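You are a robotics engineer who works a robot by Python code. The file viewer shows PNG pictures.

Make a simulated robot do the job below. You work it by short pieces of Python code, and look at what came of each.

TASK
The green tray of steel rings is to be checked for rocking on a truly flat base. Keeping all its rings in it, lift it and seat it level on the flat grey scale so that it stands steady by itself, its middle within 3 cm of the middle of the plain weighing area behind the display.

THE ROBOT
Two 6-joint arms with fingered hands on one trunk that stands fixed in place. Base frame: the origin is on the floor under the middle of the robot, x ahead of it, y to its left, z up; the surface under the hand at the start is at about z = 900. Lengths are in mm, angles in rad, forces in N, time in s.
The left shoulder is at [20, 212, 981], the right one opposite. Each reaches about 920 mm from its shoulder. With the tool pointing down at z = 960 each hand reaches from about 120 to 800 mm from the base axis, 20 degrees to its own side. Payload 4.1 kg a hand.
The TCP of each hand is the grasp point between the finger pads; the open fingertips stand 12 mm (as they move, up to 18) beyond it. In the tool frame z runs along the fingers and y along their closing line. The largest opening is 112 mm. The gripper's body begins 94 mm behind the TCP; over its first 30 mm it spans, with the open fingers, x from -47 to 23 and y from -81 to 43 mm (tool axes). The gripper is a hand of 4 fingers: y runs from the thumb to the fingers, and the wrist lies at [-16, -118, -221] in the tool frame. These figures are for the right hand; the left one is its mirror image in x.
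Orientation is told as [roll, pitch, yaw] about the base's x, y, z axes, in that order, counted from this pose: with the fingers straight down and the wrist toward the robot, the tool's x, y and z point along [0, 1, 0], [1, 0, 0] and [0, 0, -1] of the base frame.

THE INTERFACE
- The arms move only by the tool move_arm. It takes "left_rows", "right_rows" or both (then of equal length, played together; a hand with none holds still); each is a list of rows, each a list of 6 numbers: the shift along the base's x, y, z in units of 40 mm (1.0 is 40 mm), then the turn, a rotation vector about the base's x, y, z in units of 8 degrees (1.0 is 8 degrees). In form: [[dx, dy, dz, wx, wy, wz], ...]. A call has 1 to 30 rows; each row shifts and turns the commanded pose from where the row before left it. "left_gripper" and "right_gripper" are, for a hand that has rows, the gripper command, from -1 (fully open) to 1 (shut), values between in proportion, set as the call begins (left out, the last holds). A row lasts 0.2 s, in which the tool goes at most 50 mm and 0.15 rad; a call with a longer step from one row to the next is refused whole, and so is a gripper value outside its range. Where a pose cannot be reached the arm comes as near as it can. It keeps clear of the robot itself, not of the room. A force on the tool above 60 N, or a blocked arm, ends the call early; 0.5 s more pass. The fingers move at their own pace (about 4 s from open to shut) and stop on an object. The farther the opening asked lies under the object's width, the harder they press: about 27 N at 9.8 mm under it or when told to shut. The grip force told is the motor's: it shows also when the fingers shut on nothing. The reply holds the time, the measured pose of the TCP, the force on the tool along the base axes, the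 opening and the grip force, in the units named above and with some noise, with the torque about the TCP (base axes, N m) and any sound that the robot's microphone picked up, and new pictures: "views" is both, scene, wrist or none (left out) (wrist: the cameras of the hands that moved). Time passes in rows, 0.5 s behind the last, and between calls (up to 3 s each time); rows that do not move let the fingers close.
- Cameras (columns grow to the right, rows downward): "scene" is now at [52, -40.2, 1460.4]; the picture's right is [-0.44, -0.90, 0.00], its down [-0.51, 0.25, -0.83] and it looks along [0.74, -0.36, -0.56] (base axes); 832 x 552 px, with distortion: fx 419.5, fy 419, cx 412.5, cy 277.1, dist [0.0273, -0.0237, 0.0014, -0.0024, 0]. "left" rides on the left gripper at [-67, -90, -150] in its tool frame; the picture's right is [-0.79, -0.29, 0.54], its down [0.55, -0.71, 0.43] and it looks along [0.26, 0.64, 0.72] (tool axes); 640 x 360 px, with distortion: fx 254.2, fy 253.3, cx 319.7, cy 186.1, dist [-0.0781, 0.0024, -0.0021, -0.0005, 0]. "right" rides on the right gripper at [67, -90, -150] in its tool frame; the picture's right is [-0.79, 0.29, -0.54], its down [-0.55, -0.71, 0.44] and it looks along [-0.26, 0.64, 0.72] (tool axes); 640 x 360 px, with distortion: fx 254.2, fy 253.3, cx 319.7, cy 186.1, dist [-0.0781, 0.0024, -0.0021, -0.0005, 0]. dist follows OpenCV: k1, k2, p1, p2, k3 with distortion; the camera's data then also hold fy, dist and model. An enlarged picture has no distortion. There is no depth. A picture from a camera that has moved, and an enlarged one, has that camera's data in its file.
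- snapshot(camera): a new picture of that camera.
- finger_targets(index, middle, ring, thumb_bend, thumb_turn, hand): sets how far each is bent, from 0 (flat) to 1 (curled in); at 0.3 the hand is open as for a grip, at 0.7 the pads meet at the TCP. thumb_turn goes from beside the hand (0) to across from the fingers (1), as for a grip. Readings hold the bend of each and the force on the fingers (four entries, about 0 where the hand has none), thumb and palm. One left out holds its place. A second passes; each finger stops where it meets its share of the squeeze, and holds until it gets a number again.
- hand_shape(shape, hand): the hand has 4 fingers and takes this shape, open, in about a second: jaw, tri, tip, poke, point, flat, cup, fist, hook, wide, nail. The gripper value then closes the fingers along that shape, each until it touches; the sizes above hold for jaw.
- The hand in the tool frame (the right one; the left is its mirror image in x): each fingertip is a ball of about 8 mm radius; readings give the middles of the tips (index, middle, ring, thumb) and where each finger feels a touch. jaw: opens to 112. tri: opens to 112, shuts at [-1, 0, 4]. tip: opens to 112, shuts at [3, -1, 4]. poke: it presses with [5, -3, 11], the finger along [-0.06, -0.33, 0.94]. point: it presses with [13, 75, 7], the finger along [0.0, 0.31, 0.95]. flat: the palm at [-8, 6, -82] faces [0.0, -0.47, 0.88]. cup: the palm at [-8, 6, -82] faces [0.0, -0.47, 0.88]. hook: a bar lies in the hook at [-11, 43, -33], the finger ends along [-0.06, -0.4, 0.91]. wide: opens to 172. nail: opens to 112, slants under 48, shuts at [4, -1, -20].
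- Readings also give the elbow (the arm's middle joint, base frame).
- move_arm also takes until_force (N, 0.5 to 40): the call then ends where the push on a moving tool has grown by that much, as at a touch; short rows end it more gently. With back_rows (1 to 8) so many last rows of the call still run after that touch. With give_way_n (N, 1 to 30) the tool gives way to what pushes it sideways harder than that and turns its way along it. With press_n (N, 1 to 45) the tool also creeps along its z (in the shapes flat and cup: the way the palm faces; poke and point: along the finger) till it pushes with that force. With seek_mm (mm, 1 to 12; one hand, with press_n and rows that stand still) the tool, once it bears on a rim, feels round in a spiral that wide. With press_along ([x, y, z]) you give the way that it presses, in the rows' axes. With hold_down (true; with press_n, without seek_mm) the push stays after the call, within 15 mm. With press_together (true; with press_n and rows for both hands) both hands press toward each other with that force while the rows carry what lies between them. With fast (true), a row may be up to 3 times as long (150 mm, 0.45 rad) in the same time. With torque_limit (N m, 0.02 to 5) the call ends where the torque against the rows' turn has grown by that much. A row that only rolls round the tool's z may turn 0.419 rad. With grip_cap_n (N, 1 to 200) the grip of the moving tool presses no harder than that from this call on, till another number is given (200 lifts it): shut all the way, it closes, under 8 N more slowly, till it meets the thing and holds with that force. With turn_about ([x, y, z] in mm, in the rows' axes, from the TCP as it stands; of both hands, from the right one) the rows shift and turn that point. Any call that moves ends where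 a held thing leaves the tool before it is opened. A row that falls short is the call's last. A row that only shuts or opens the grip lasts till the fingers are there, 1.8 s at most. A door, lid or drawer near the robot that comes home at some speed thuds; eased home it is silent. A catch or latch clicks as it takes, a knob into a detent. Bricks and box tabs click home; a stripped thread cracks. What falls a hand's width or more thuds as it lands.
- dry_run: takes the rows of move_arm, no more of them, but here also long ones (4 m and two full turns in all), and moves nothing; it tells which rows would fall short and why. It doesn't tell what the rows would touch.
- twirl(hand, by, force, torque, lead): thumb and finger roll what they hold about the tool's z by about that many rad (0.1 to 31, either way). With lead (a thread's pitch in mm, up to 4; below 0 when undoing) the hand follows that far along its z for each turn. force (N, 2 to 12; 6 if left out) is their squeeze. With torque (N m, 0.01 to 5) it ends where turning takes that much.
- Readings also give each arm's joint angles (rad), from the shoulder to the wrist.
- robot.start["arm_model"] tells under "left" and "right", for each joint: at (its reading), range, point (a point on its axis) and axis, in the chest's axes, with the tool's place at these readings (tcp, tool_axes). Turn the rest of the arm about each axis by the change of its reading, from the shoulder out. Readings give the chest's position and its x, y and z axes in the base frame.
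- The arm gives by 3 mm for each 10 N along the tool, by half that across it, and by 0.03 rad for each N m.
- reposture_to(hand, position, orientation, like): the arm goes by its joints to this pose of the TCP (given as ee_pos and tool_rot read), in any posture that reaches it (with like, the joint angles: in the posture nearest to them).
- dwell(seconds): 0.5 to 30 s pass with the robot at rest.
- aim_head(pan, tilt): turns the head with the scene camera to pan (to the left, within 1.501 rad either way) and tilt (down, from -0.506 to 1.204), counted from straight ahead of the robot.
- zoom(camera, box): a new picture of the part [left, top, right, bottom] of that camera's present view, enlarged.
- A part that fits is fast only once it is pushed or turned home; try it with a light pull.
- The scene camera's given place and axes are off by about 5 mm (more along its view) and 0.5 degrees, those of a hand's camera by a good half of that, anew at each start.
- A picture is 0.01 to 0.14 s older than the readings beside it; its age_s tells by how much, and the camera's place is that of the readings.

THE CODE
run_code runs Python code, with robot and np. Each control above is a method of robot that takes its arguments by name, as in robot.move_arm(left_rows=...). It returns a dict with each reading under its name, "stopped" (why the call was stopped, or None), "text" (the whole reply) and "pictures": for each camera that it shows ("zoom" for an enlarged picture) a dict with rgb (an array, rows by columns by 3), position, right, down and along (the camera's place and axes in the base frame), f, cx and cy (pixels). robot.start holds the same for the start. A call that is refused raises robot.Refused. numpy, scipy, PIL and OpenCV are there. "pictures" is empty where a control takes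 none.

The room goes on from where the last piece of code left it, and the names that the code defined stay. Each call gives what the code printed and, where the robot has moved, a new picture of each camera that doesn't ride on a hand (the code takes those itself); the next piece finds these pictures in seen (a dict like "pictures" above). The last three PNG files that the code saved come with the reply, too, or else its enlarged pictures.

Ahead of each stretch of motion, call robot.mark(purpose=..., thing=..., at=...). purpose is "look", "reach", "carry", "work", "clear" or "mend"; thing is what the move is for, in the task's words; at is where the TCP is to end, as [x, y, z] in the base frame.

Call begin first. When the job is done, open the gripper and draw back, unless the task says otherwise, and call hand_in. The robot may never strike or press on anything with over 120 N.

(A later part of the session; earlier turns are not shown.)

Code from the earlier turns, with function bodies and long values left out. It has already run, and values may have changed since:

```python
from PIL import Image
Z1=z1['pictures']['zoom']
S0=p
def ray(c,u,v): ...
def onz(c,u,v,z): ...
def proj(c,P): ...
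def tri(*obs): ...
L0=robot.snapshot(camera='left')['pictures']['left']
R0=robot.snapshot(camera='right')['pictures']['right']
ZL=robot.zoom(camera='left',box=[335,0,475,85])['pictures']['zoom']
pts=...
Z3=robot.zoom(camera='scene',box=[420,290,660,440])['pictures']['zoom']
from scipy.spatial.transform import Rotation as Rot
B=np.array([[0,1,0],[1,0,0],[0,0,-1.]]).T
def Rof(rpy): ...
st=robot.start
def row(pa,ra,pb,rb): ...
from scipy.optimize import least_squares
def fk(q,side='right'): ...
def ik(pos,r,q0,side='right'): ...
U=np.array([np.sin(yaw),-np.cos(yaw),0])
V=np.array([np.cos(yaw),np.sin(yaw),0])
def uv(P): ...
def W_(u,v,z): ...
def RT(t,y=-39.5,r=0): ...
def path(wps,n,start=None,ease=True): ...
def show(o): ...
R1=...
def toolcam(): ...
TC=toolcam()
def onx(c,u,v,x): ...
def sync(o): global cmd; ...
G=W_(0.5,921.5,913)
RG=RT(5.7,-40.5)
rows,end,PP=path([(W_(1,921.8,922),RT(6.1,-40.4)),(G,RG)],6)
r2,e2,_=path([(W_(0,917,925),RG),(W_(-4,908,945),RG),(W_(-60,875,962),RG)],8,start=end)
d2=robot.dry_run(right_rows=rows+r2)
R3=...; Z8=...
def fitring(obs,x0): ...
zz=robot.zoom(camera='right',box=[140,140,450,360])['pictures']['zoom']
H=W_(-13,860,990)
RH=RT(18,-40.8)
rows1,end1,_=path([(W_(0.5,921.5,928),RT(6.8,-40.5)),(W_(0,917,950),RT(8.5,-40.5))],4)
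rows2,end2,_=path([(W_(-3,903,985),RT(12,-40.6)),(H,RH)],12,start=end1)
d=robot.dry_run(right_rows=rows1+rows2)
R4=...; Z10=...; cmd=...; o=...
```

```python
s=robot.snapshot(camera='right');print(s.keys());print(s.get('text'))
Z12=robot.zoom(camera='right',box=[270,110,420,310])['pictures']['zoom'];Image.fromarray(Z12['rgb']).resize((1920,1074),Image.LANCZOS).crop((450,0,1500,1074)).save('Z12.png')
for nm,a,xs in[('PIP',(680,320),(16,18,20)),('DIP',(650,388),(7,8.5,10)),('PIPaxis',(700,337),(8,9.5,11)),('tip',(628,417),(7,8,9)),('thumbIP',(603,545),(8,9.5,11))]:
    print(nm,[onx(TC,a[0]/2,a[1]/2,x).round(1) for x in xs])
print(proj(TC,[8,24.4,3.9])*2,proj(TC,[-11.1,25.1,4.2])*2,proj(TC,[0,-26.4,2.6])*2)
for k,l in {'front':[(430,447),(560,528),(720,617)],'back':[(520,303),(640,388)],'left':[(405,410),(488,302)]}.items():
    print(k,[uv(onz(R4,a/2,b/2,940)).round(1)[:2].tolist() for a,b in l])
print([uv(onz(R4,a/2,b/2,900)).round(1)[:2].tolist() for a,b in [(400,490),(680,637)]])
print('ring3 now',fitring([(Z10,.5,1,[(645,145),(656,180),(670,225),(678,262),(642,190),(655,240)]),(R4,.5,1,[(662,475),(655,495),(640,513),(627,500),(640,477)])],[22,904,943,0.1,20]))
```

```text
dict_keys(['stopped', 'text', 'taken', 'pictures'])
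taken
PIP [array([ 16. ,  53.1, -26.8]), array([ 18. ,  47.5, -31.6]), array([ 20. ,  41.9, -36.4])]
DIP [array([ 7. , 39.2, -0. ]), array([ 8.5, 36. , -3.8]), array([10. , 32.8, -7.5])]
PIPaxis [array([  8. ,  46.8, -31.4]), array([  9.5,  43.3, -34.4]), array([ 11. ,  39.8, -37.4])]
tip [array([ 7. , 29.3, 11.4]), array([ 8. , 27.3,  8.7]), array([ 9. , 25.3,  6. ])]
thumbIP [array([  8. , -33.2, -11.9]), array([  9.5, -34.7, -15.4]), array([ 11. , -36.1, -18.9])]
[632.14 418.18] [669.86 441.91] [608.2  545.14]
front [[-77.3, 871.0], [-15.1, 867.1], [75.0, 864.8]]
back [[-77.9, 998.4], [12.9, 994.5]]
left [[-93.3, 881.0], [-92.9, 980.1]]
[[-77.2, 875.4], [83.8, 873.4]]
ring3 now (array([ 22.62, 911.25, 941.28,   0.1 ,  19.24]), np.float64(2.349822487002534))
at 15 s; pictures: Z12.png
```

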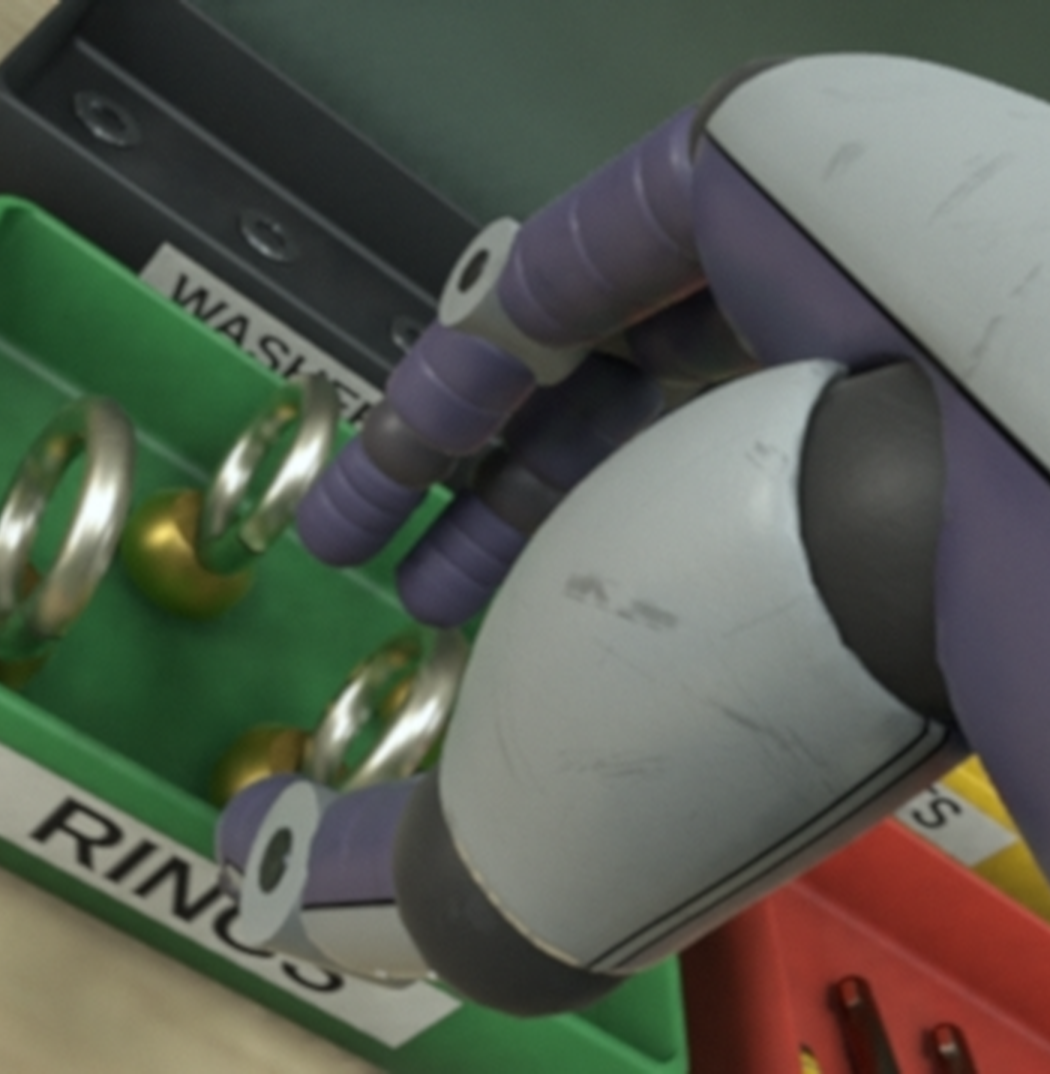

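```python
robot.mark(purpose='reach',thing='green tray of steel rings',at=[float(x) for x in W_(-12,860,914)])
o=robot.finger_targets(thumb_bend=0.73,hand='right');show(o)
Z13=robot.zoom(camera='right',box=[270,110,420,310])['pictures']['zoom'];Image.fromarray(Z13['rgb']).resize((1920,1074),Image.LANCZOS).crop((450,0,1500,1074)).save('Z13.png')
for t in (28,32,36):
  for P in (W_(-12,860,913),W_(-140,800,950),W_(-280,700,950),W_(-280,592,928),W_(-280,585,1020)):
    q,e=ik(P,RT(t,-40.5),o['right_joint angles']);print(t,q,round(e,1),[uv(x).round().tolist() for x in fk(q)[2][3:]])
Lp=np.array(st['left_ee_pos']);LR=Rof(st['left_tool_rot']).as_matrix()@B
print('left tips',[uv(Lp+LR@np.array(t)).round().tolist() for t in st['left_fingertips']])
print('roller',uv(tri((Z3,600,182),(R0,625/2,497/2),(L0,1075/2,25/2))[0]),uv(tri((Z3,625,371),(L0,1172/2,101/2))[0]))
print('chan front',uv(tri((Z3,84,241),(R0,345/2,403/2),(L0,872/2,236/2))[0]))
```

```text
stopped None t 16.2 tcp [ 672.8 -536.6  988.3] uv [-13.9  860.47 988.3 ] rot [ -0.29 -17.82 -40.74]
  right_ft_force [-0.7, 0.1, -0.9]
  right_mean force [0.05, 0.06, -0.02]
  right_ft_torque [-0.03, 0.02, 0.02]
  right_width 12.9
  right_gripper_force 0.0
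  right_shape fingers
  right_bend [0.58, 0.58, 0.03, 0.75, 1.0]
  right_finger forces [0.1, 0.1, 0.1, 0.1, 0.0, 0.0]
  right_fingertips [[8.0, 24.4, 3.9], [-11.1, 25.1, 4.2], [-38.1, 104.9, -23.1], [2.3, -2.5, 0.9]]
  right_joint angles [0.291, 0.572, 0.0, 1.494, -1.702, 0.52, 1.653]
  right_elbow [241.6, -376.0, 1231.9]
  tips uv [[-21.4, 885.1, 992.0], [-2.2, 885.4, 992.0], [26.1, 952.4, 1042.6], [-16.2, 858.4, 986.7]]
28 [ 0.43  0.64  0.    1.68 -2.52  0.64  2.43] 0.0 [[154.0, 451.0, 1204.0], [120.0, 529.0, 1158.0], [1.0, 651.0, 1053.0], [2.0, 715.0, 1023.0]]
28 [ 0.12  0.67  0.    1.71 -2.18  0.84  2.26] 0.0 [[80.0, 426.0, 1223.0], [21.0, 491.0, 1182.0], [-127.0, 591.0, 1090.0], [-126.0, 655.0, 1060.0]]
28 [-0.21  0.82  0.    1.65 -1.91  1.07  2.23] 0.0 [[-20.0, 386.0, 1216.0], [-98.0, 429.0, 1177.0], [-267.0, 491.0, 1090.0], [-266.0, 555.0, 1060.0]]
28 [-0.37  0.77  0.    1.96 -1.87  1.23  2.48] 0.0 [[-30.0, 347.0, 1243.0], [-107.0, 366.0, 1188.0], [-267.0, 383.0, 1068.0], [-266.0, 447.0, 1038.0]]
28 [-0.46  0.64  0.    1.87 -1.71  1.23  2.24] 0.0 [[-1.0, 318.0, 1279.0], [-88.0, 341.0, 1244.0], [-267.0, 376.0, 1160.0], [-266.0, 440.0, 1130.0]]
32 [ 0.44  0.65  0.    1.71 -2.63  0.72  2.52] 0.0 [[156.0, 453.0, 1201.0], [123.0, 530.0, 1151.0], [1.0, 642.0, 1038.0], [2.0, 708.0, 1013.0]]
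32 [ 0.13  0.68  0.    1.75 -2.28  0.91  2.35] 0.0 [[80.0, 429.0, 1220.0], [22.0, 492.0, 1175.0], [-127.0, 582.0, 1075.0], [-126.0, 648.0, 1050.0]]
32 [-0.21  0.83  0.    1.69 -2.    1.13  2.31] 0.0 [[-22.0, 388.0, 1213.0], [-98.0, 429.0, 1170.0], [-267.0, 482.0, 1075.0], [-266.0, 548.0, 1050.0]]
32 [-0.37  0.79  0.    1.99 -1.93  1.3   2.54] 0.0 [[-36.0, 348.0, 1238.0], [-111.0, 366.0, 1179.0], [-267.0, 374.0, 1053.0], [-266.0, 440.0, 1028.0]]
32 [-0.46  0.65  0.    1.91 -1.79  1.28  2.31] 0.0 [[-5.0, 319.0, 1277.0], [-90.0, 341.0, 1237.0], [-267.0, 367.0, 1145.0], [-266.0, 433.0, 1120.0]]
36 [ 0.46  0.67  0.    1.73 -2.72  0.81  2.6 ] 0.0 [[157.0, 457.0, 1196.0], [124.0, 531.0, 1143.0], [1.0, 634.0, 1023.0], [2.0, 701.0, 1002.0]]
36 [ 0.14  0.69  0.    1.78 -2.38  0.98  2.43] 0.0 [[80.0, 433.0, 1216.0], [22.0, 494.0, 1167.0], [-127.0, 574.0, 1060.0], [-126.0, 641.0, 1039.0]]
36 [-0.2   0.85  0.    1.72 -2.07  1.2   2.38] 0.0 [[-24.0, 391.0, 1208.0], [-100.0, 429.0, 1161.0], [-267.0, 474.0, 1060.0], [-266.0, 541.0, 1039.0]]
36 [-0.37  0.82  0.    2.01 -1.98  1.38  2.59] 0.0 [[-43.0, 350.0, 1231.0], [-116.0, 365.0, 1169.0], [-267.0, 366.0, 1038.0], [-266.0, 433.0, 1017.0]]
36 [-0.46  0.67  0.    1.94 -1.85  1.34  2.37] 0.0 [[-10.0, 321.0, 1273.0], [-94.0, 340.0, 1229.0], [-267.0, 359.0, 1130.0], [-266.0, 426.0, 1109.0]]
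left tips [[-203.0, 398.0, 1169.0], [-226.0, 395.0, 1169.0], [-249.0, 391.0, 1172.0], [-195.0, 271.0, 1170.0]]
roller [177.46 668.97 963.92] [178.34 554.1  952.1 ]
chan front [-64.61 569.74 959.64]
at 16 s; pictures: scene, Z13.png
```

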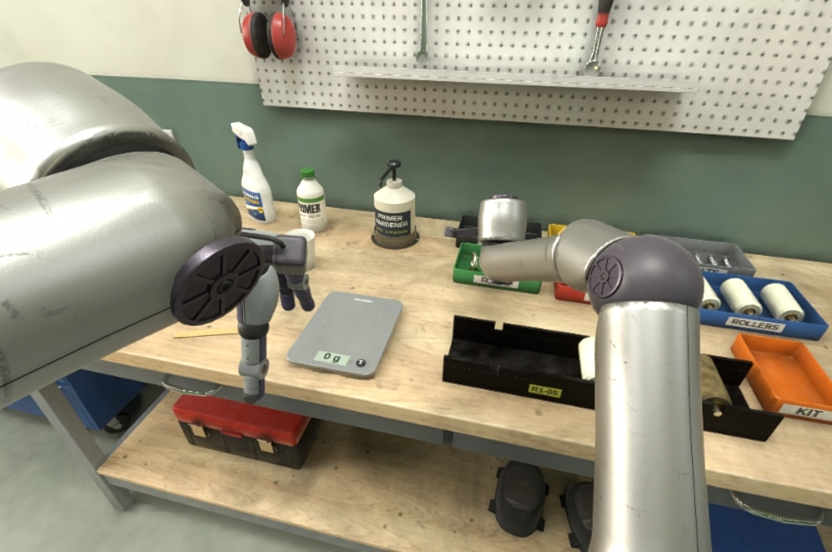

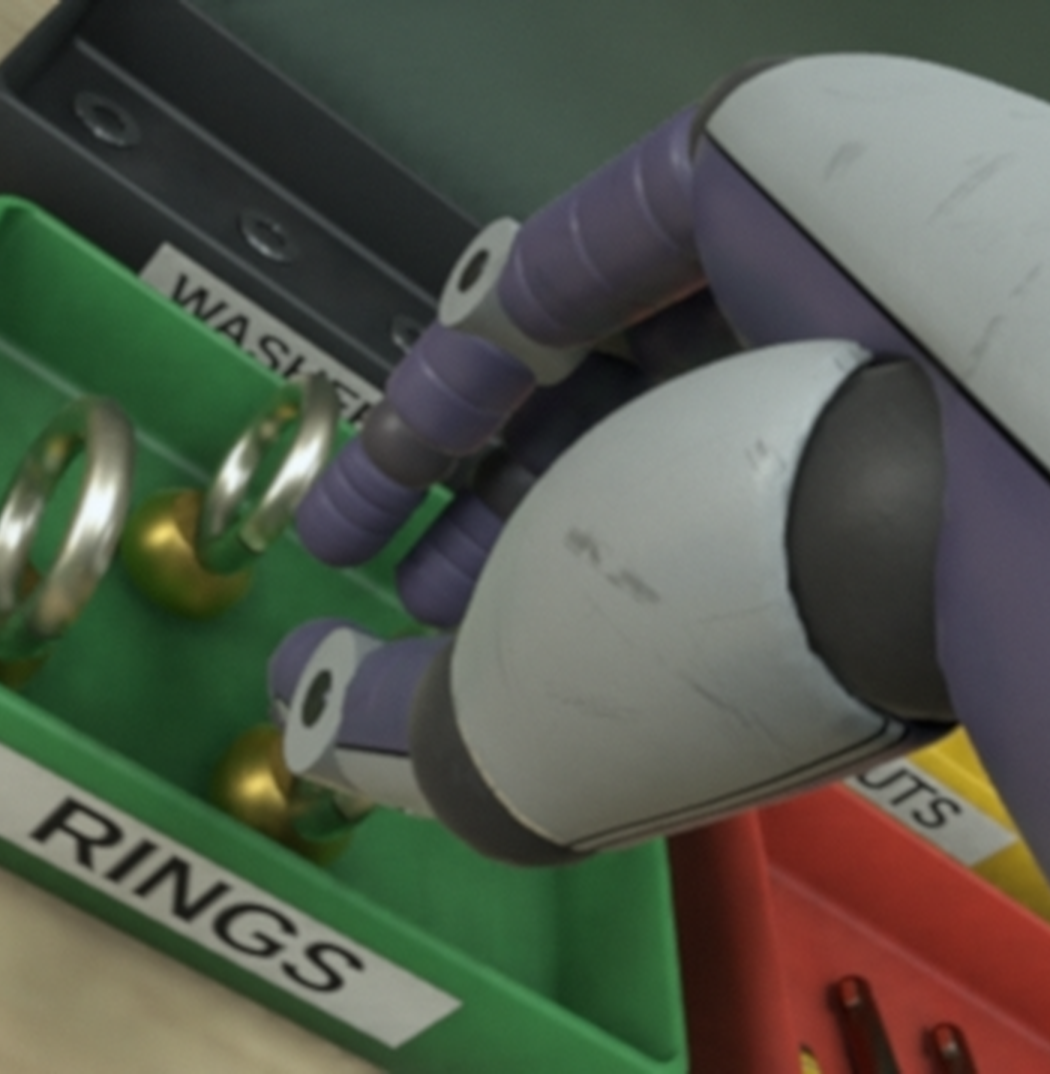

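```python
G=W_(-8.5,858.2,914);RG=RT(32,-40.8)
rows,end,PP=path([(W_(-8.5,858,950),RT(21,-40.8)),(W_(-8.5,858,932),RT(24,-40.8)),(G,RG)],14)
d=robot.dry_run(right_rows=rows);print(d['text'])
if 'every row' in d['text']:
    o=robot.move_arm(right_rows=rows,until_force=5,views='wrist');cmd=end;show(o)
    R5=o['pictures']['right'];Image.fromarray(R5['rgb']).resize((1280,720),Image.LANCZOS).save('R5.png')
    Z14=robot.zoom(camera='left',box=[330,0,510,120])['pictures']['zoom'];Image.fromarray(Z14['rgb']).resize((1280,716),Image.LANCZOS).save('Z14.png')
```

```text
every row is in reach
right fingertips at the last pose, as now bent (base frame): [[692.0, -548.0, 922.0], [679.0, -563.0, 922.0], [703.0, -618.0, 987.0], [669.0, -536.0, 909.0]]
stopped None t 20.2 tcp [ 667.7 -538.6  911.1] uv [ -9.11 857.81 911.1 ] rot [  0.   -32.09 -40.85]
  right_ft_force [0.7, -0.9, 1.6]
  right_ft_torque [0.02, -0.02, 0.0]
  right_width 12.1
  right_gripper_force 1.3
  right_shape fingers
  right_bend [0.56, 0.58, 0.03, 0.76, 1.0]
  right_finger forces [2.2, 0.1, 0.1, 0.0, 0.0, 0.0]
  right_fingertips [[7.7, 27.5, 5.1], [-11.1, 25.1, 4.2], [-38.1, 104.9, -23.1], [3.0, 0.5, 0.3]]
  right_touch [[9.8, 27.1, -17.6], None, None, None]
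  right_joint angles [0.447, 0.651, 0.0, 1.717, -2.635, 0.728, 2.527]
  right_elbow [252.0, -409.5, 1200.3]
  tips uv [[-16.2, 884.0, 921.4], [2.5, 881.0, 920.9], [30.8, 933.5, 986.4], [-12.1, 858.5, 911.1]]
at 20 s; pictures: scene, R5.png, Z14.png
```

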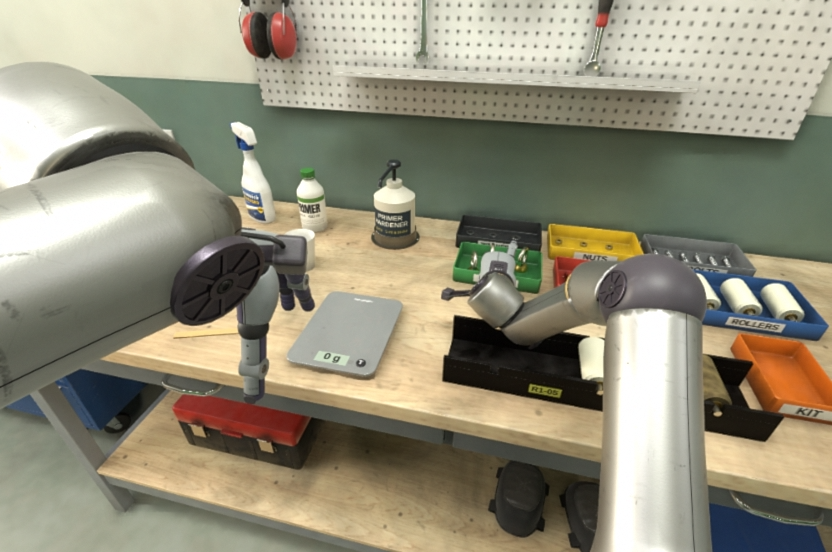

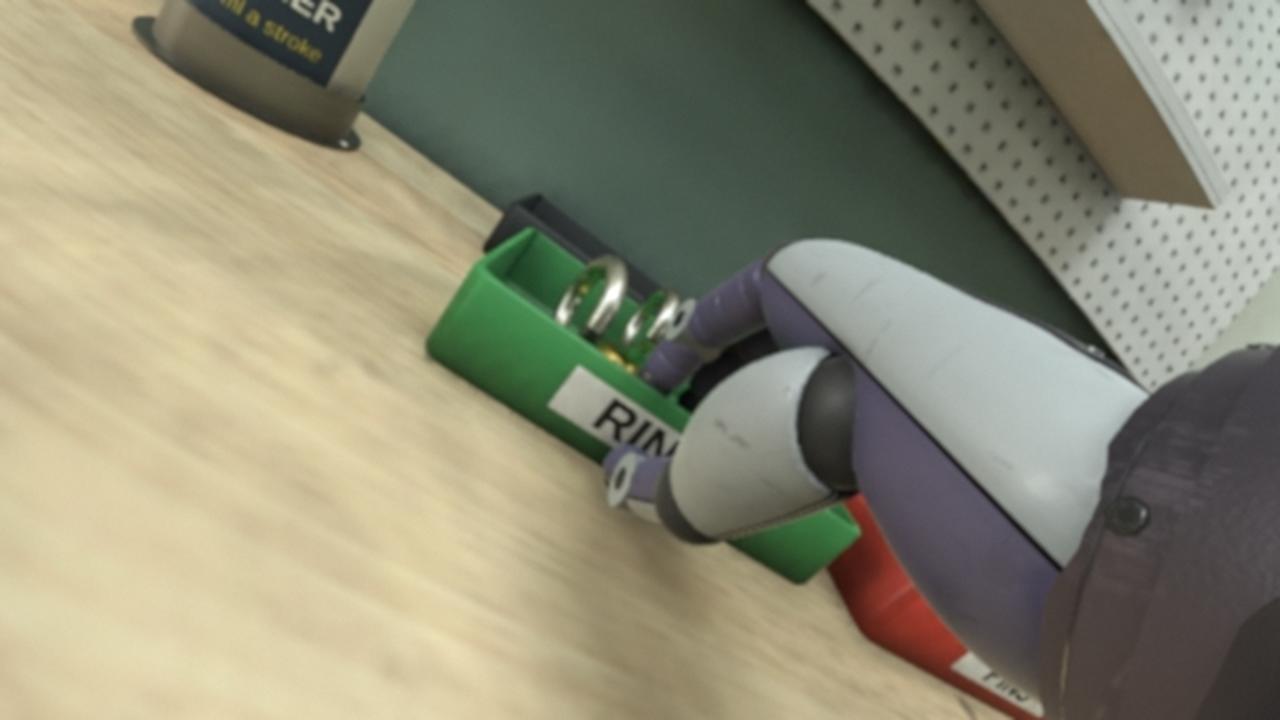

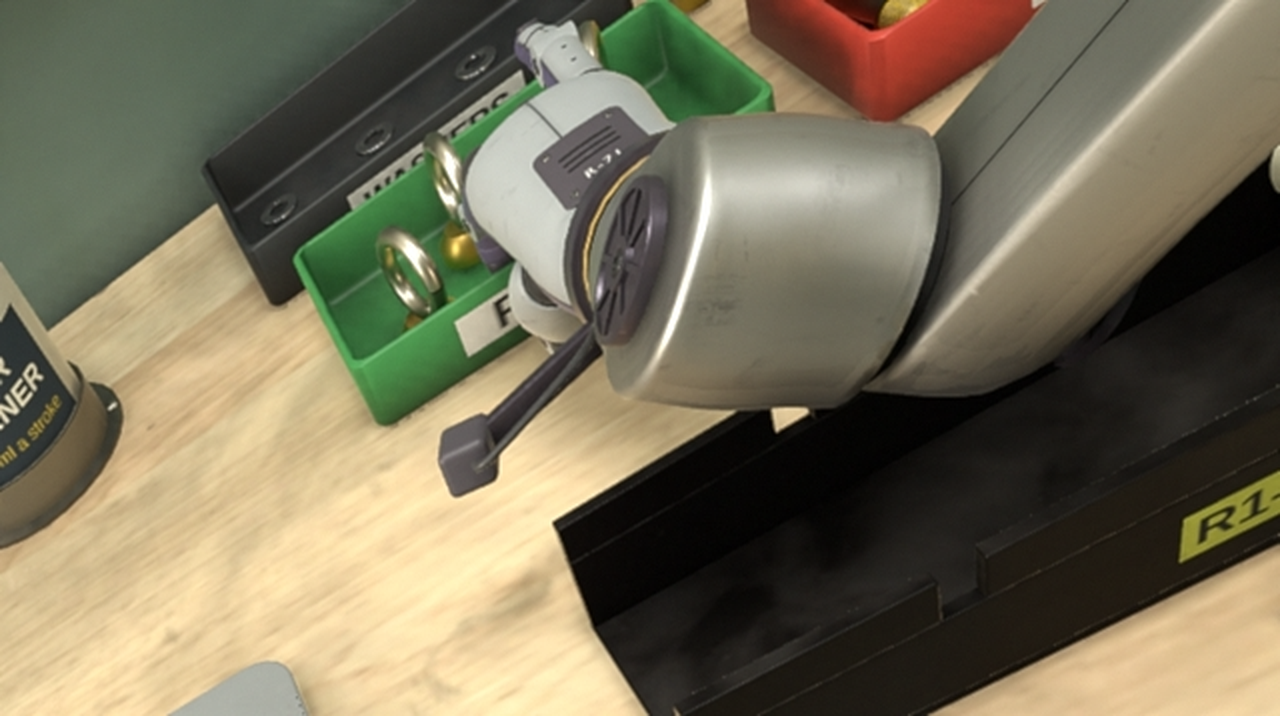

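```python
G=W_(-8.5,858.2,914.5);RG=RT(27,-40.8)
rows,end,PP=path([(G,RG)],3)
o=robot.move_arm(right_rows=rows);cmd=end;show(o)
o=robot.finger_targets(index=0.8,middle=0.8,thumb_bend=0.9,hand='right');show(o)
R6=robot.snapshot(camera='right')['pictures']['right'];Image.fromarray(R6['rgb']).resize((1280,720),Image.LANCZOS).save('R6.png')
Z15=robot.zoom(camera='scene',box=[430,210,570,310])['pictures']['zoom'];Image.fromarray(Z15['rgb']).save('Z15.png')
```

```text
stopped None t 21.3 tcp [ 668.  -538.4  911.3] uv [ -9.46 857.91 911.3 ] rot [ -0.23 -27.27 -40.68]
  right_ft_force [0.1, -0.6, -0.1]
  right_ft_torque [-0.01, 0.0, -0.01]
  right_width 12.9
  right_gripper_force 0.3
  right_shape fingers
  right_bend [0.57, 0.58, 0.03, 0.72, 1.0]
  right_finger forces [0.3, 0.0, 0.0, 0.0, 0.0, 0.0]
  right_fingertips [[7.9, 25.0, 4.6], [-11.1, 25.1, 4.2], [-38.1, 104.9, -23.1], [1.6, -0.5, -0.1]]
  right_joint angles [0.429, 0.641, 0.0, 1.679, -2.492, 0.63, 2.4]
  right_elbow [251.5, -408.4, 1206.4]
  tips uv [[-16.8, 882.4, 918.6], [2.2, 881.9, 919.1], [30.2, 939.7, 980.0], [-11.1, 857.5, 911.2]]
stopped None t 23.1 tcp [ 668.  -539.1  910.9] uv [ -8.92 858.35 910.9 ] rot [ -0.17 -26.41 -40.74]
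  right_ft_force [0.3, 0.7, 0.3]
  right_mean force [-0.02, 0.12, -0.05]
  right_ft_torque [0.25, 0.24, 0.0]
  right_width 6.4
  right_gripper_force 24.2
  right_shape fingers
  right_bend [0.55, 0.6, 0.03, 0.81, 1.0]
  right_finger forces [14.2, 10.9, 0.0, 0.1, 24.1, 0.1]
  right_fingertips [[7.7, 26.5, 5.7], [-10.7, 22.1, 3.8], [-38.1, 104.9, -23.1], [5.9, 11.1, -8.0]]
  right_touch [[10.5, 28.1, -18.2], [-11.0, 16.4, 1.4], None, [2.8, 13.5, -0.4]]
  right_joint angles [0.429, 0.641, 0.0, 1.672, -2.47, 0.614, 2.379]
  right_elbow [251.5, -408.4, 1206.4]
  tips uv [[-16.0, 884.8, 917.6], [2.3, 879.6, 917.4], [30.9, 941.1, 978.4], [-14.7, 864.9, 923.0]]
at 23 s; pictures: scene, R6.png, Z15.png
```

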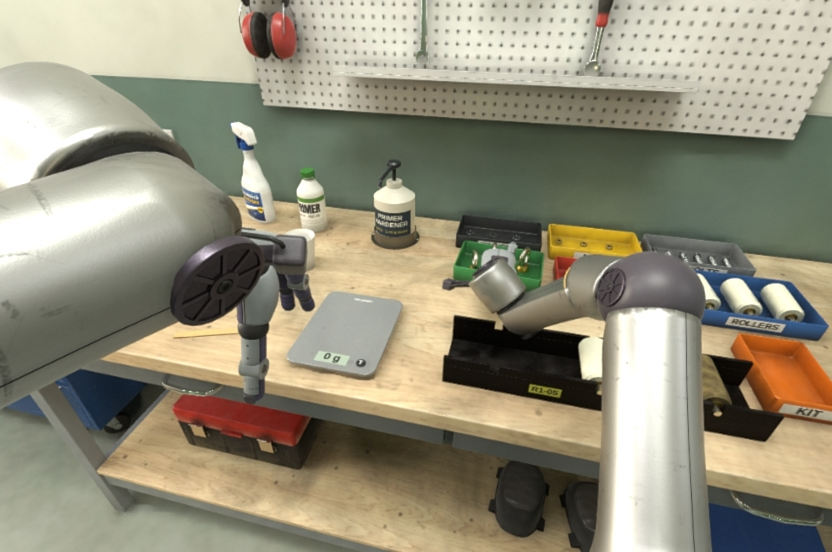

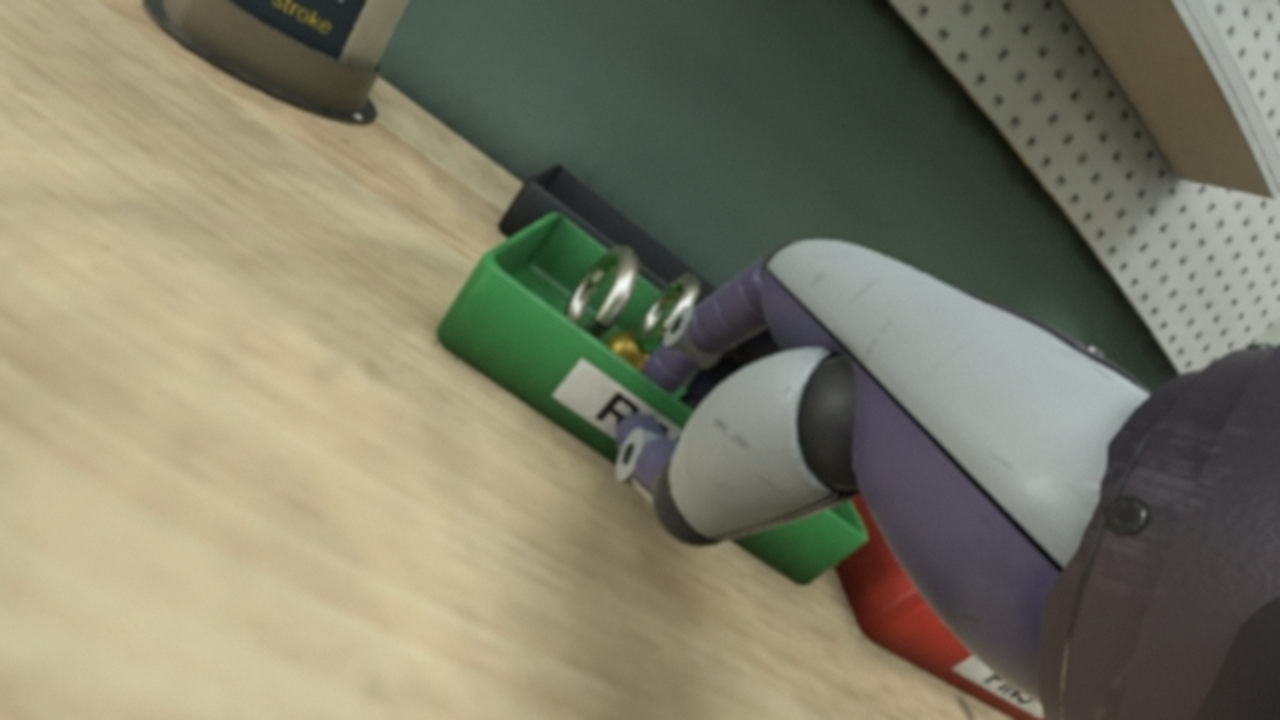

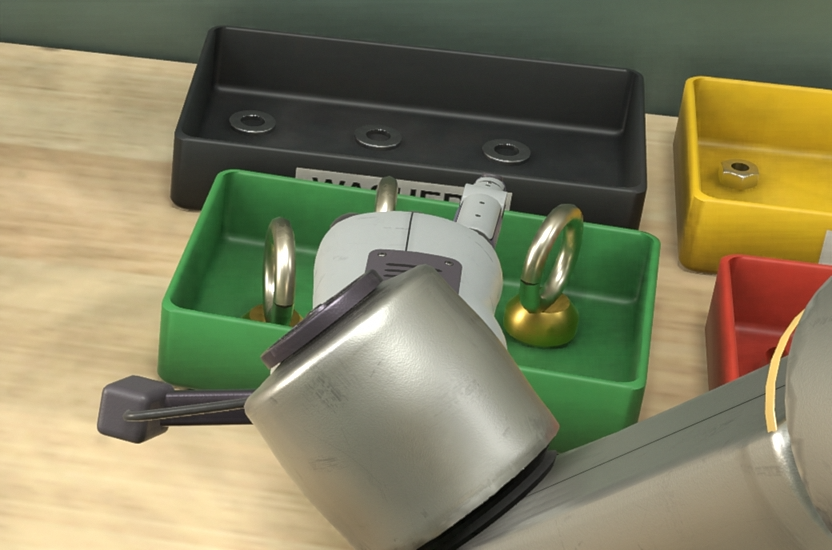

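```python
robot.mark(purpose='carry',thing='green tray of steel rings',at=[float(x) for x in W_(-280,590,925)])
rows,end,PP=path([(W_(-10,857,934.5),RT(28,-40.8))],6)
o=robot.move_arm(right_rows=rows+[[0]*6]*2,views='wrist');cmd=end;show(o)
def looks(tag,sbox,lbox):
    r=robot.snapshot(camera='right')['pictures']['right'];Image.fromarray(r['rgb']).resize((1280,720),Image.LANCZOS).save(f'R{tag}.png')
    s=robot.zoom(camera='scene',box=sbox)['pictures']['zoom'];Image.fromarray(s['rgb']).save(f'S{tag}.png')
    l=robot.zoom(camera='left',box=lbox)['pictures']['zoom'];Image.fromarray(l['rgb']).resize((1280,716),Image.LANCZOS).save(f'L{tag}.png')
    return r,s,l
R7,S7,L7=looks(7,[430,210,570,310],[335,0,475,85])
```

```text
stopped None t 25.0 tcp [ 669.5 -537.   932.6] uv [-11.49 858.18 932.6 ] rot [ -0.34 -27.62 -40.51]
  right_ft_force [0.6, 0.6, -4.6]
  right_mean force [0.18, -0.01, -4.93]
  right_ft_torque [0.32, 0.24, 0.01]
  right_width 6.8
  right_gripper_force 27.3
  right_shape fingers
  right_bend [0.53, 0.6, 0.03, 0.82, 1.0]
  right_finger forces [15.4, 12.4, 0.0, 0.1, 27.6, 0.0]
  right_fingertips [[9.3, 28.6, 6.8], [-10.7, 22.1, 3.8], [-38.1, 104.9, -23.1], [5.7, 13.0, -7.4]]
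  right_touch [[9.9, 28.7, -15.9], [-11.1, 17.5, 1.9], None, [1.5, 15.6, -0.3]]
  right_joint angles [0.41, 0.609, 0.0, 1.679, -2.445, 0.62, 2.353]
  right_elbow [244.3, -399.7, 1215.1]
  tips uv [[-20.2, 886.9, 939.8], [-0.4, 879.3, 939.5], [27.9, 939.6, 1001.9], [-17.1, 866.4, 945.2]]
at 25 s; pictures: scene, R7.png, S7.png, L7.png
```

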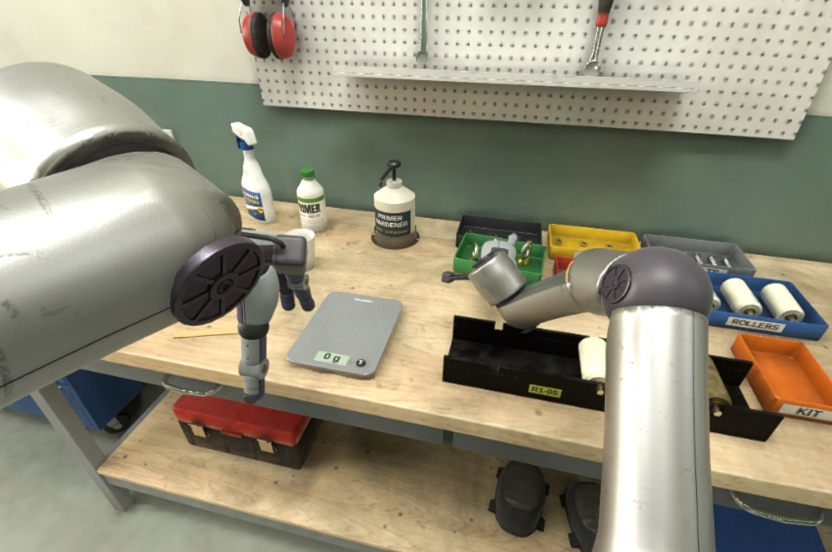

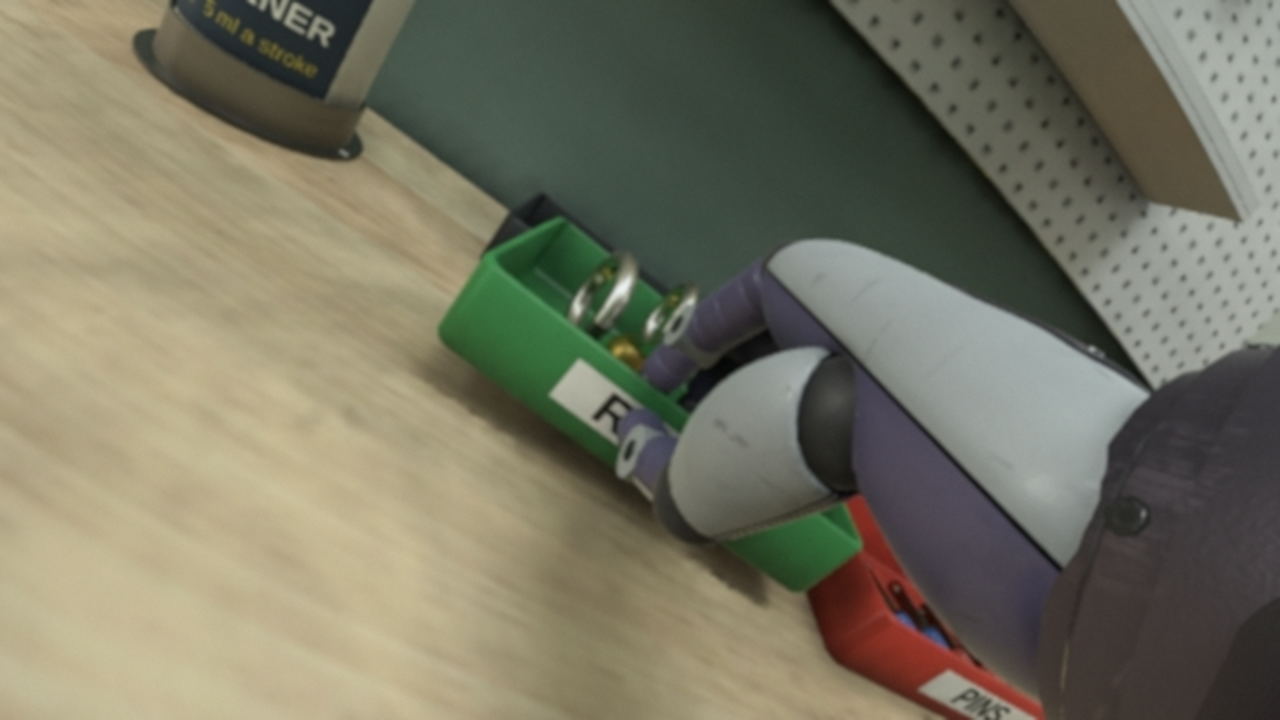

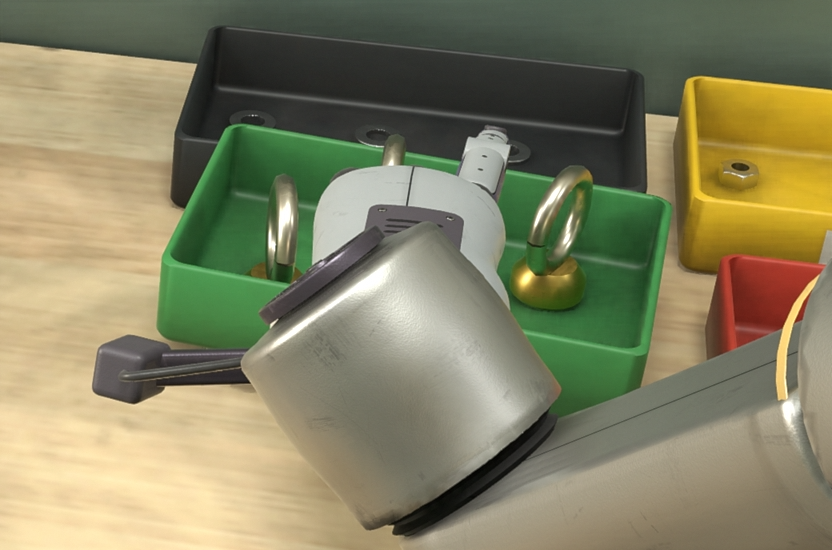

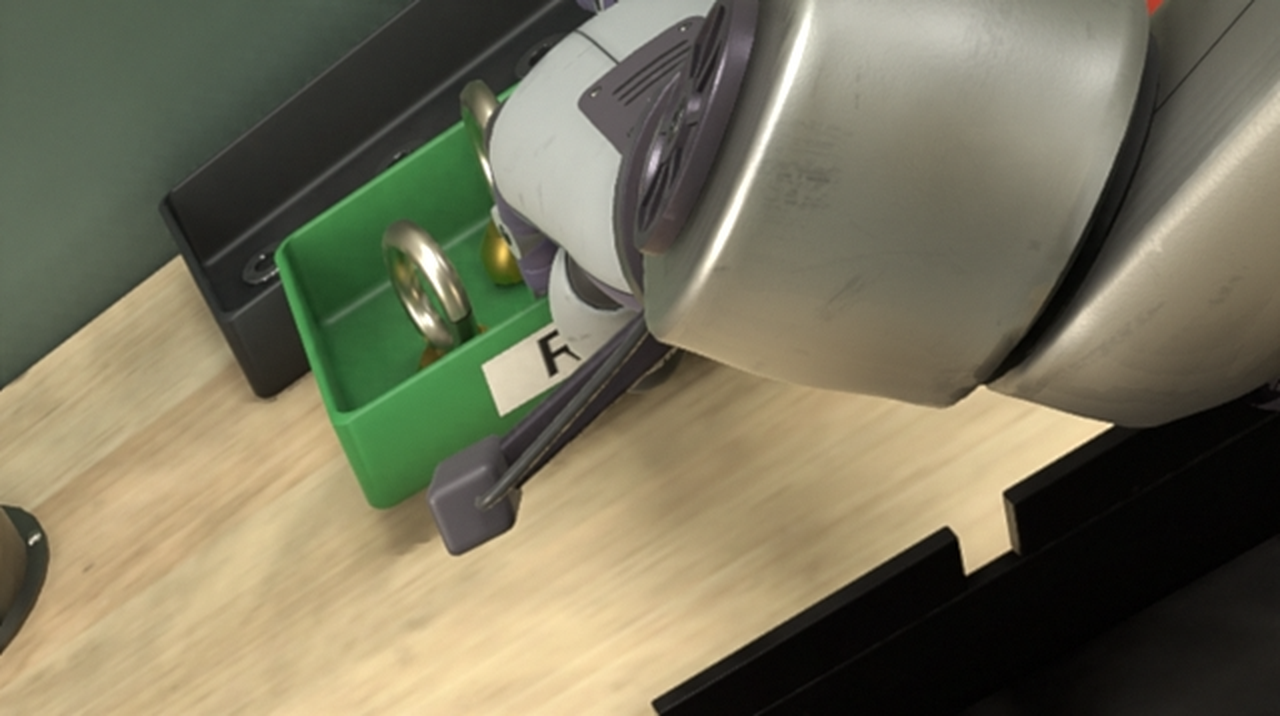

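```python
C0=W_(5,924.5,900)
MS={k:onz(Z1,*a,z) for k,a,z in [('FL',(163,334),940),('BL',(204,193),940),('FR',(649,400),940),('BR',(646,245),940),('bFL',(160,410),900)]}
ML={k:onz(ZL,*a,z) for k,a,z in [('FL',(195,251),940),('BL',(151,173),940),('FR',(493,53),940),('bFL',(215,292),900),('lTL',(267,218),930.5),('lBL',(277,243),909.5)]}
offS=np.mean([MS[k] for k in('FL','BL','FR','BR')],0)-(C0+[0,0,40]);print('scene bias',uv(offS))
def fitpose(obs,x0):
    def f(x):
        R=Rot.from_rotvec(np.radians(x[3])*U+np.radians(x[4])*V+[0,0,np.radians(x[5])]);res=[]
        for c,M,off,s,l in obs:
            for k,a in l.items():
                P=R.apply(M[k]-off-C0)+W_(*x[:3])+off;o_,d=ray(c,a[0]*s,a[1]*s);res+=list(np.cross(P-o_,d))
        return res
    s=least_squares(f,x0);return s.x,np.abs(s.fun).max()
X,e=fitpose([(S7,MS,offS,1,{'FL':(165,263),'BL':(231,126),'FR':(645,352),'BR':(668,200),'bFL':(161,338)}),
 (L7,ML,np.zeros(3),.5,{'FL':(340,419),'BL':(277,247),'bFL':(378,507),'lTL':(482,365),'lBL':(502,416)})],[5,935,920,0,0,-3])
print('u v z pitch(far up+) roll(right down+) yaw',X,e)
print('bottle',uv(onz(S0,395,240,900)),'cup',uv(onz(S0,300,265,900)))
print('bottle base edge',[uv(onz(R4,a/2,b/2,900)).round() for a,b in[(140,110),(200,167),(300,196),(360,175)]])
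```

```text
scene bias [ -2.09 -14.1    0.  ]
u v z pitch(far up+) roll(right down+) yaw [  5.78 937.4  922.33   1.19   1.07  -5.08] 1.3864217448219165
bottle [-279.46 1025.23  900.  ] cup [-473.42  849.82  900.  ]
bottle base edge [array([-319., 1003.,  900.]), array([-267.,  991.,  900.]), array([-225., 1022.,  900.]), array([-221., 1085.,  900.])]
at 25 s; pictures: none, as the robot has not moved
```

```python
corr=Rot.from_rotvec([0,0,np.radians(5.5)])*Rot.from_rotvec(np.radians(-0.9)*U+np.radians(-1.1)*V)
RP=corr*cmd['r'];mid=Rot.from_rotvec(corr.as_rotvec()*0.4)*cmd['r'];mid2=Rot.from_rotvec(corr.as_rotvec()*0.8)*cmd['r']
HP=W_(-274,587,942)
rows,end,PP=path([(W_(-120,790,960),mid),(W_(-232,680,960),mid2),(HP,RP)],22)
ls={'p':np.array(st['left_ee_pos']),'r':Rof(st['left_tool_rot'])}
lrows,lend,_=path([(ls['p']+[0,190,0],ls['r'])],12,start=ls);lrows+=[[0]*6]*10
d=robot.dry_run(right_rows=rows,left_rows=lrows);print(d['text'])
if 'fall short' not in d['text']:
    robot.mark(purpose='carry',thing='green tray of steel rings',at=[float(x) for x in W_(-275,588,926)])
    o=robot.move_arm(right_rows=rows,left_rows=lrows);cmd=end;show(o)
    R8,S8,L8=looks(8,[260,260,440,390],[330,30,560,200])
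```

```text
every row is in reach
left fingertips at the last pose, as now bent (base frame): [[437.0, 94.0, 1169.0], [449.0, 114.0, 1169.0], [461.0, 134.0, 1173.0], [333.0, 169.0, 1170.0]]
right fingertips at the last pose, as now bent (base frame): [[657.0, -171.0, 947.0], [640.0, -183.0, 947.0], [675.0, -239.0, 1009.0], [639.0, -161.0, 953.0]]
stopped None t 29.9 tcp [ 628.1 -162.   939.8] uv [-274.52  587.7   939.8 ] rot [ -1.38 -26.7  -34.55]
  right_ft_force [-0.2, -0.3, -6.1]
  right_ft_torque [0.25, 0.25, 0.01]
  right_width 7.1
  right_gripper_force 27.5
  right_shape fingers
  right_bend [0.53, 0.6, 0.03, 0.82, 1.0]
  right_finger forces [15.5, 11.7, 0.0, 0.1, 27.2, 0.0]
  right_fingertips [[9.3, 28.6, 6.8], [-10.7, 22.1, 3.8], [-38.1, 104.9, -23.1], [5.7, 13.0, -7.4]]
  right_touch [[10.2, 29.3, -15.7], [-10.9, 17.9, 1.8], None, [1.2, 15.7, -0.2]]
  right_joint angles [-0.356, 0.702, 0.0, 2.019, -1.929, 1.157, 2.423]
  right_elbow [270.2, -213.8, 1257.9]
  tips uv [[-286.1, 615.5, 946.4], [-265.6, 609.9, 946.6], [-244.3, 673.6, 1008.4], [-281.1, 595.5, 952.1]]
at 30 s; pictures: scene, R8.png, S8.png, L8.png
```

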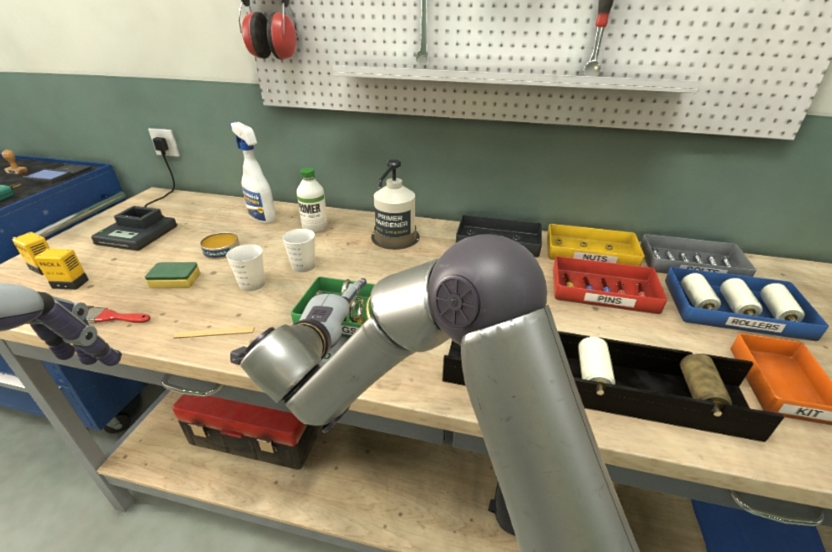

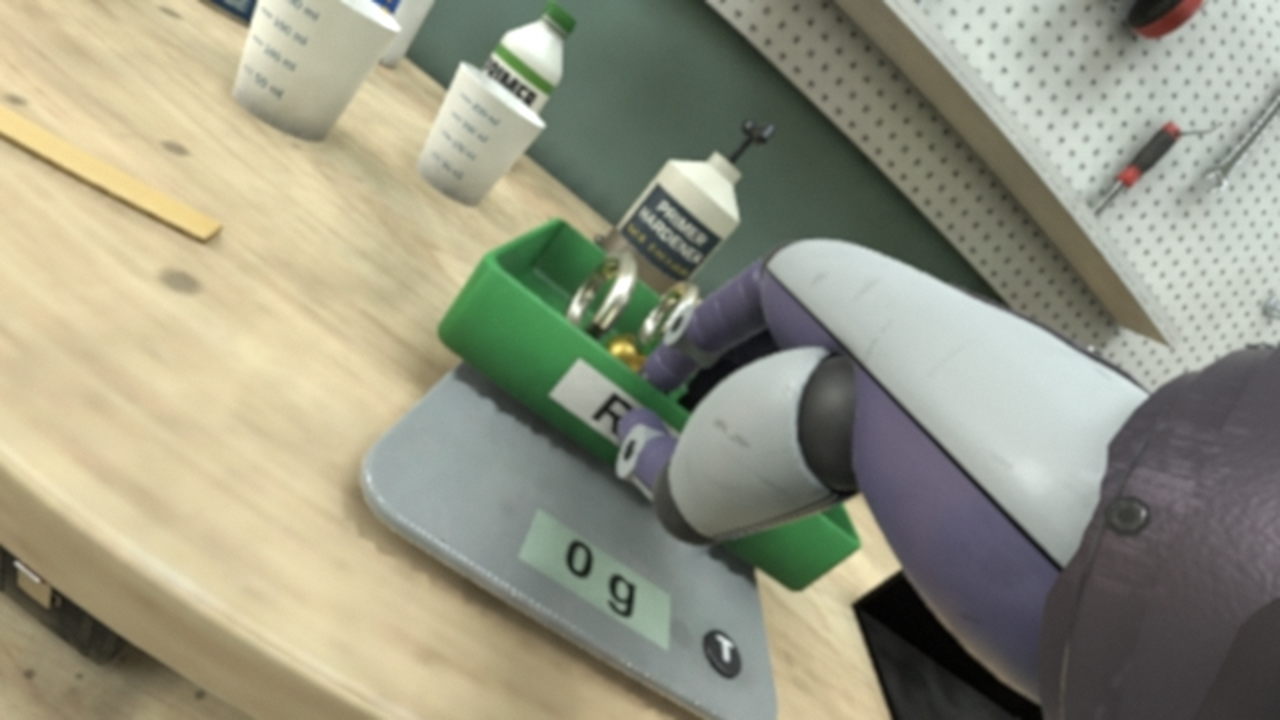

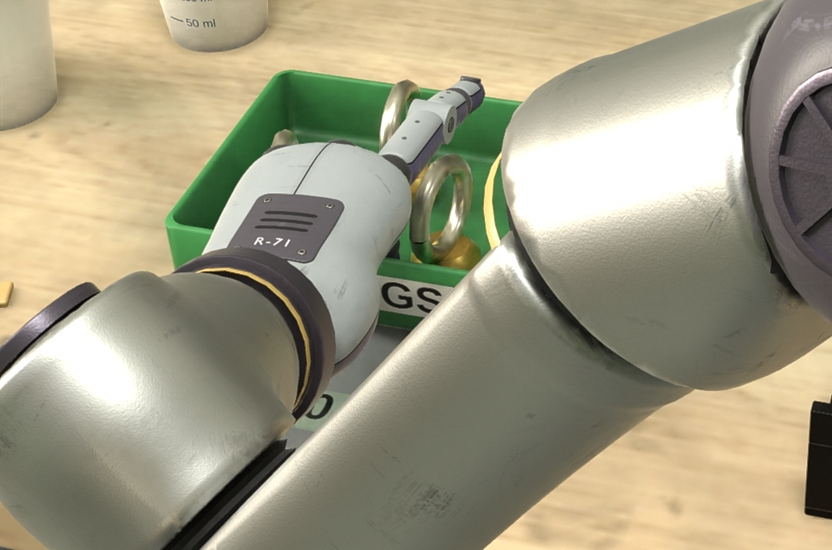

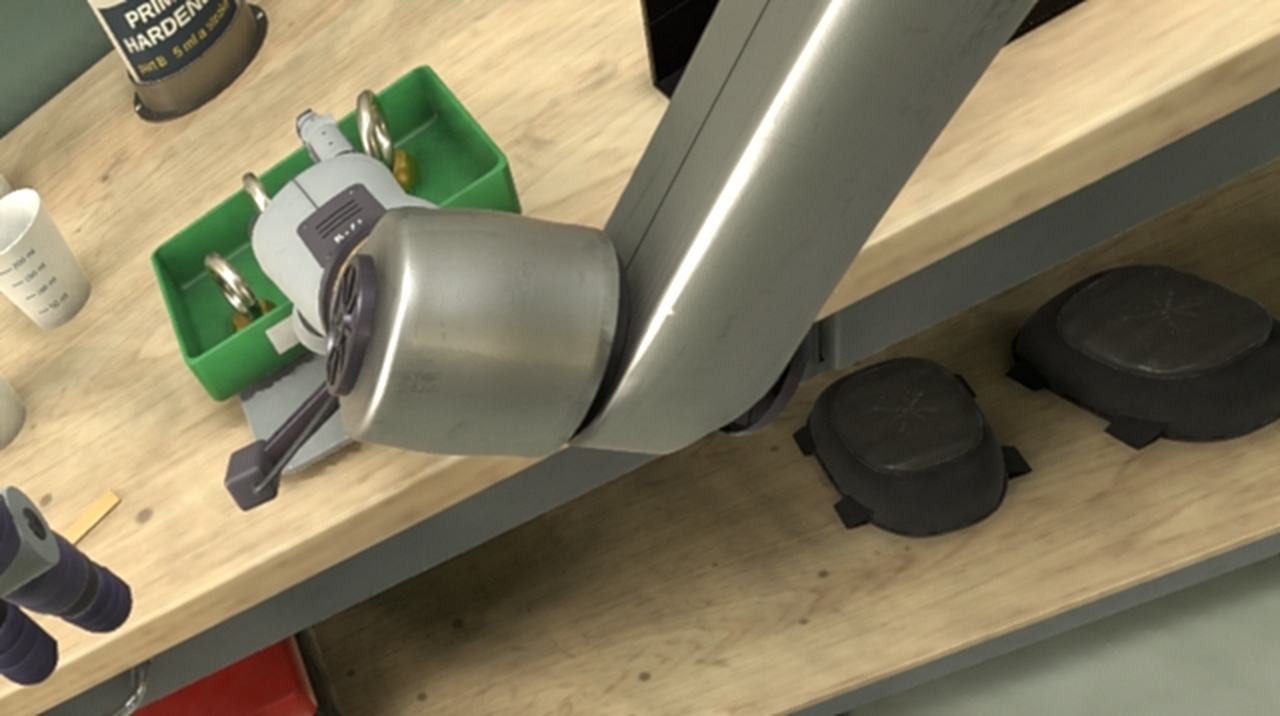

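```python
D={k:uv(onz(R8,a/2,b/2,914)) for k,(a,b) in {'disp TL':(540,509),'disp TR':(671,597),'disp BR':(668,649),'disp BL':(518,557),'left':(420,405),'right':(765,630),'front':(520,605)}.items()}
for k in D:print(k,D[k])
print('T',uv(tri(*pts['T'],(R8,361,326))[0]),'dTL',uv(tri(*pts['disp TL'],(R8,270,254.5))[0]))
cs=[uv(onz(L8,a/2,b/2,968)) for a,b in[(188,362),(153,256),(426,66),(507,158)]];print(cs,np.mean(cs,0))
print('S',[uv(onz(S8,a,b,968)) for a,b in[(169,220),(283,71)]])
cen=np.mean(cs,0);uc=(D['left'][0]+D['right'][0])/2
if abs(cen[0]-uc)<7 and abs(cen[1]-667)<9:
    rows,end,PP=path([(cmd['p']+[0,0,-17],cmd['r'])],8)
    o=robot.move_arm(right_rows=rows,until_force=4.5,views='wrist');cmd=end;show(o)
    R9=o['pictures']['right'];Image.fromarray(R9['rgb']).resize((1280,720),Image.LANCZOS).save('R9.png')
```

```text
disp TL [-294.49  577.8   914.  ]
disp TR [-233.03  576.58  914.  ]
disp BR [-233.84  553.09  914.  ]
disp BL [-295.55  552.97  914.  ]
left [-350.16  587.87  914.  ]
right [-179.49  591.07  914.  ]
front [-289.67  537.62  914.  ]
T [-211.76  559.89  917.44] dTL [-295.54  572.09  917.18]
[array([-360.57,  603.35,  968.  ]), array([-360.56,  720.93,  968.  ]), array([-166.33,  723.11,  968.  ]), array([-164.74,  605.58,  968.  ])] [-263.05  663.24  968.  ]
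S [array([-359.24,  603.03,  968.  ]), array([-358.17,  722.01,  968.  ])]
stopped stopped in row 7 (right hand): the force on the tool changed by as much as was asked; the commanded pose now lies on the row's line, as far along as the tool got t 31.7 tcp [ 628.1 -161.2  930.9] uv [-275.13  587.19  930.9 ] rot [ -1.38 -26.76 -34.55]
  right_ft_force [0.4, 0.8, -2.0]
  right_ft_torque [0.23, 0.21, 0.0]
  right_width 7.3
  right_gripper_force 26.5
  right_shape fingers
  right_bend [0.53, 0.59, 0.03, 0.82, 1.0]
  right_finger forces [15.1, 11.8, 0.1, 0.1, 26.5, 0.0]
  right_fingertips [[9.3, 28.6, 6.8], [-11.1, 22.6, 4.0], [-38.1, 104.9, -23.1], [6.0, 13.1, -9.4]]
  right_touch [[9.7, 28.6, -16.6], [-11.4, 17.6, 1.3], None, [1.3, 16.3, 0.1]]
  right_joint angles [-0.346, 0.717, 0.0, 2.025, -1.95, 1.164, 2.445]
  right_elbow [275.8, -209.9, 1253.9]
  tips uv [[-286.7, 615.0, 937.5], [-265.9, 609.9, 937.7], [-244.9, 673.0, 999.6], [-282.0, 594.2, 945.1]]
at 32 s; pictures: scene, R9.png
```

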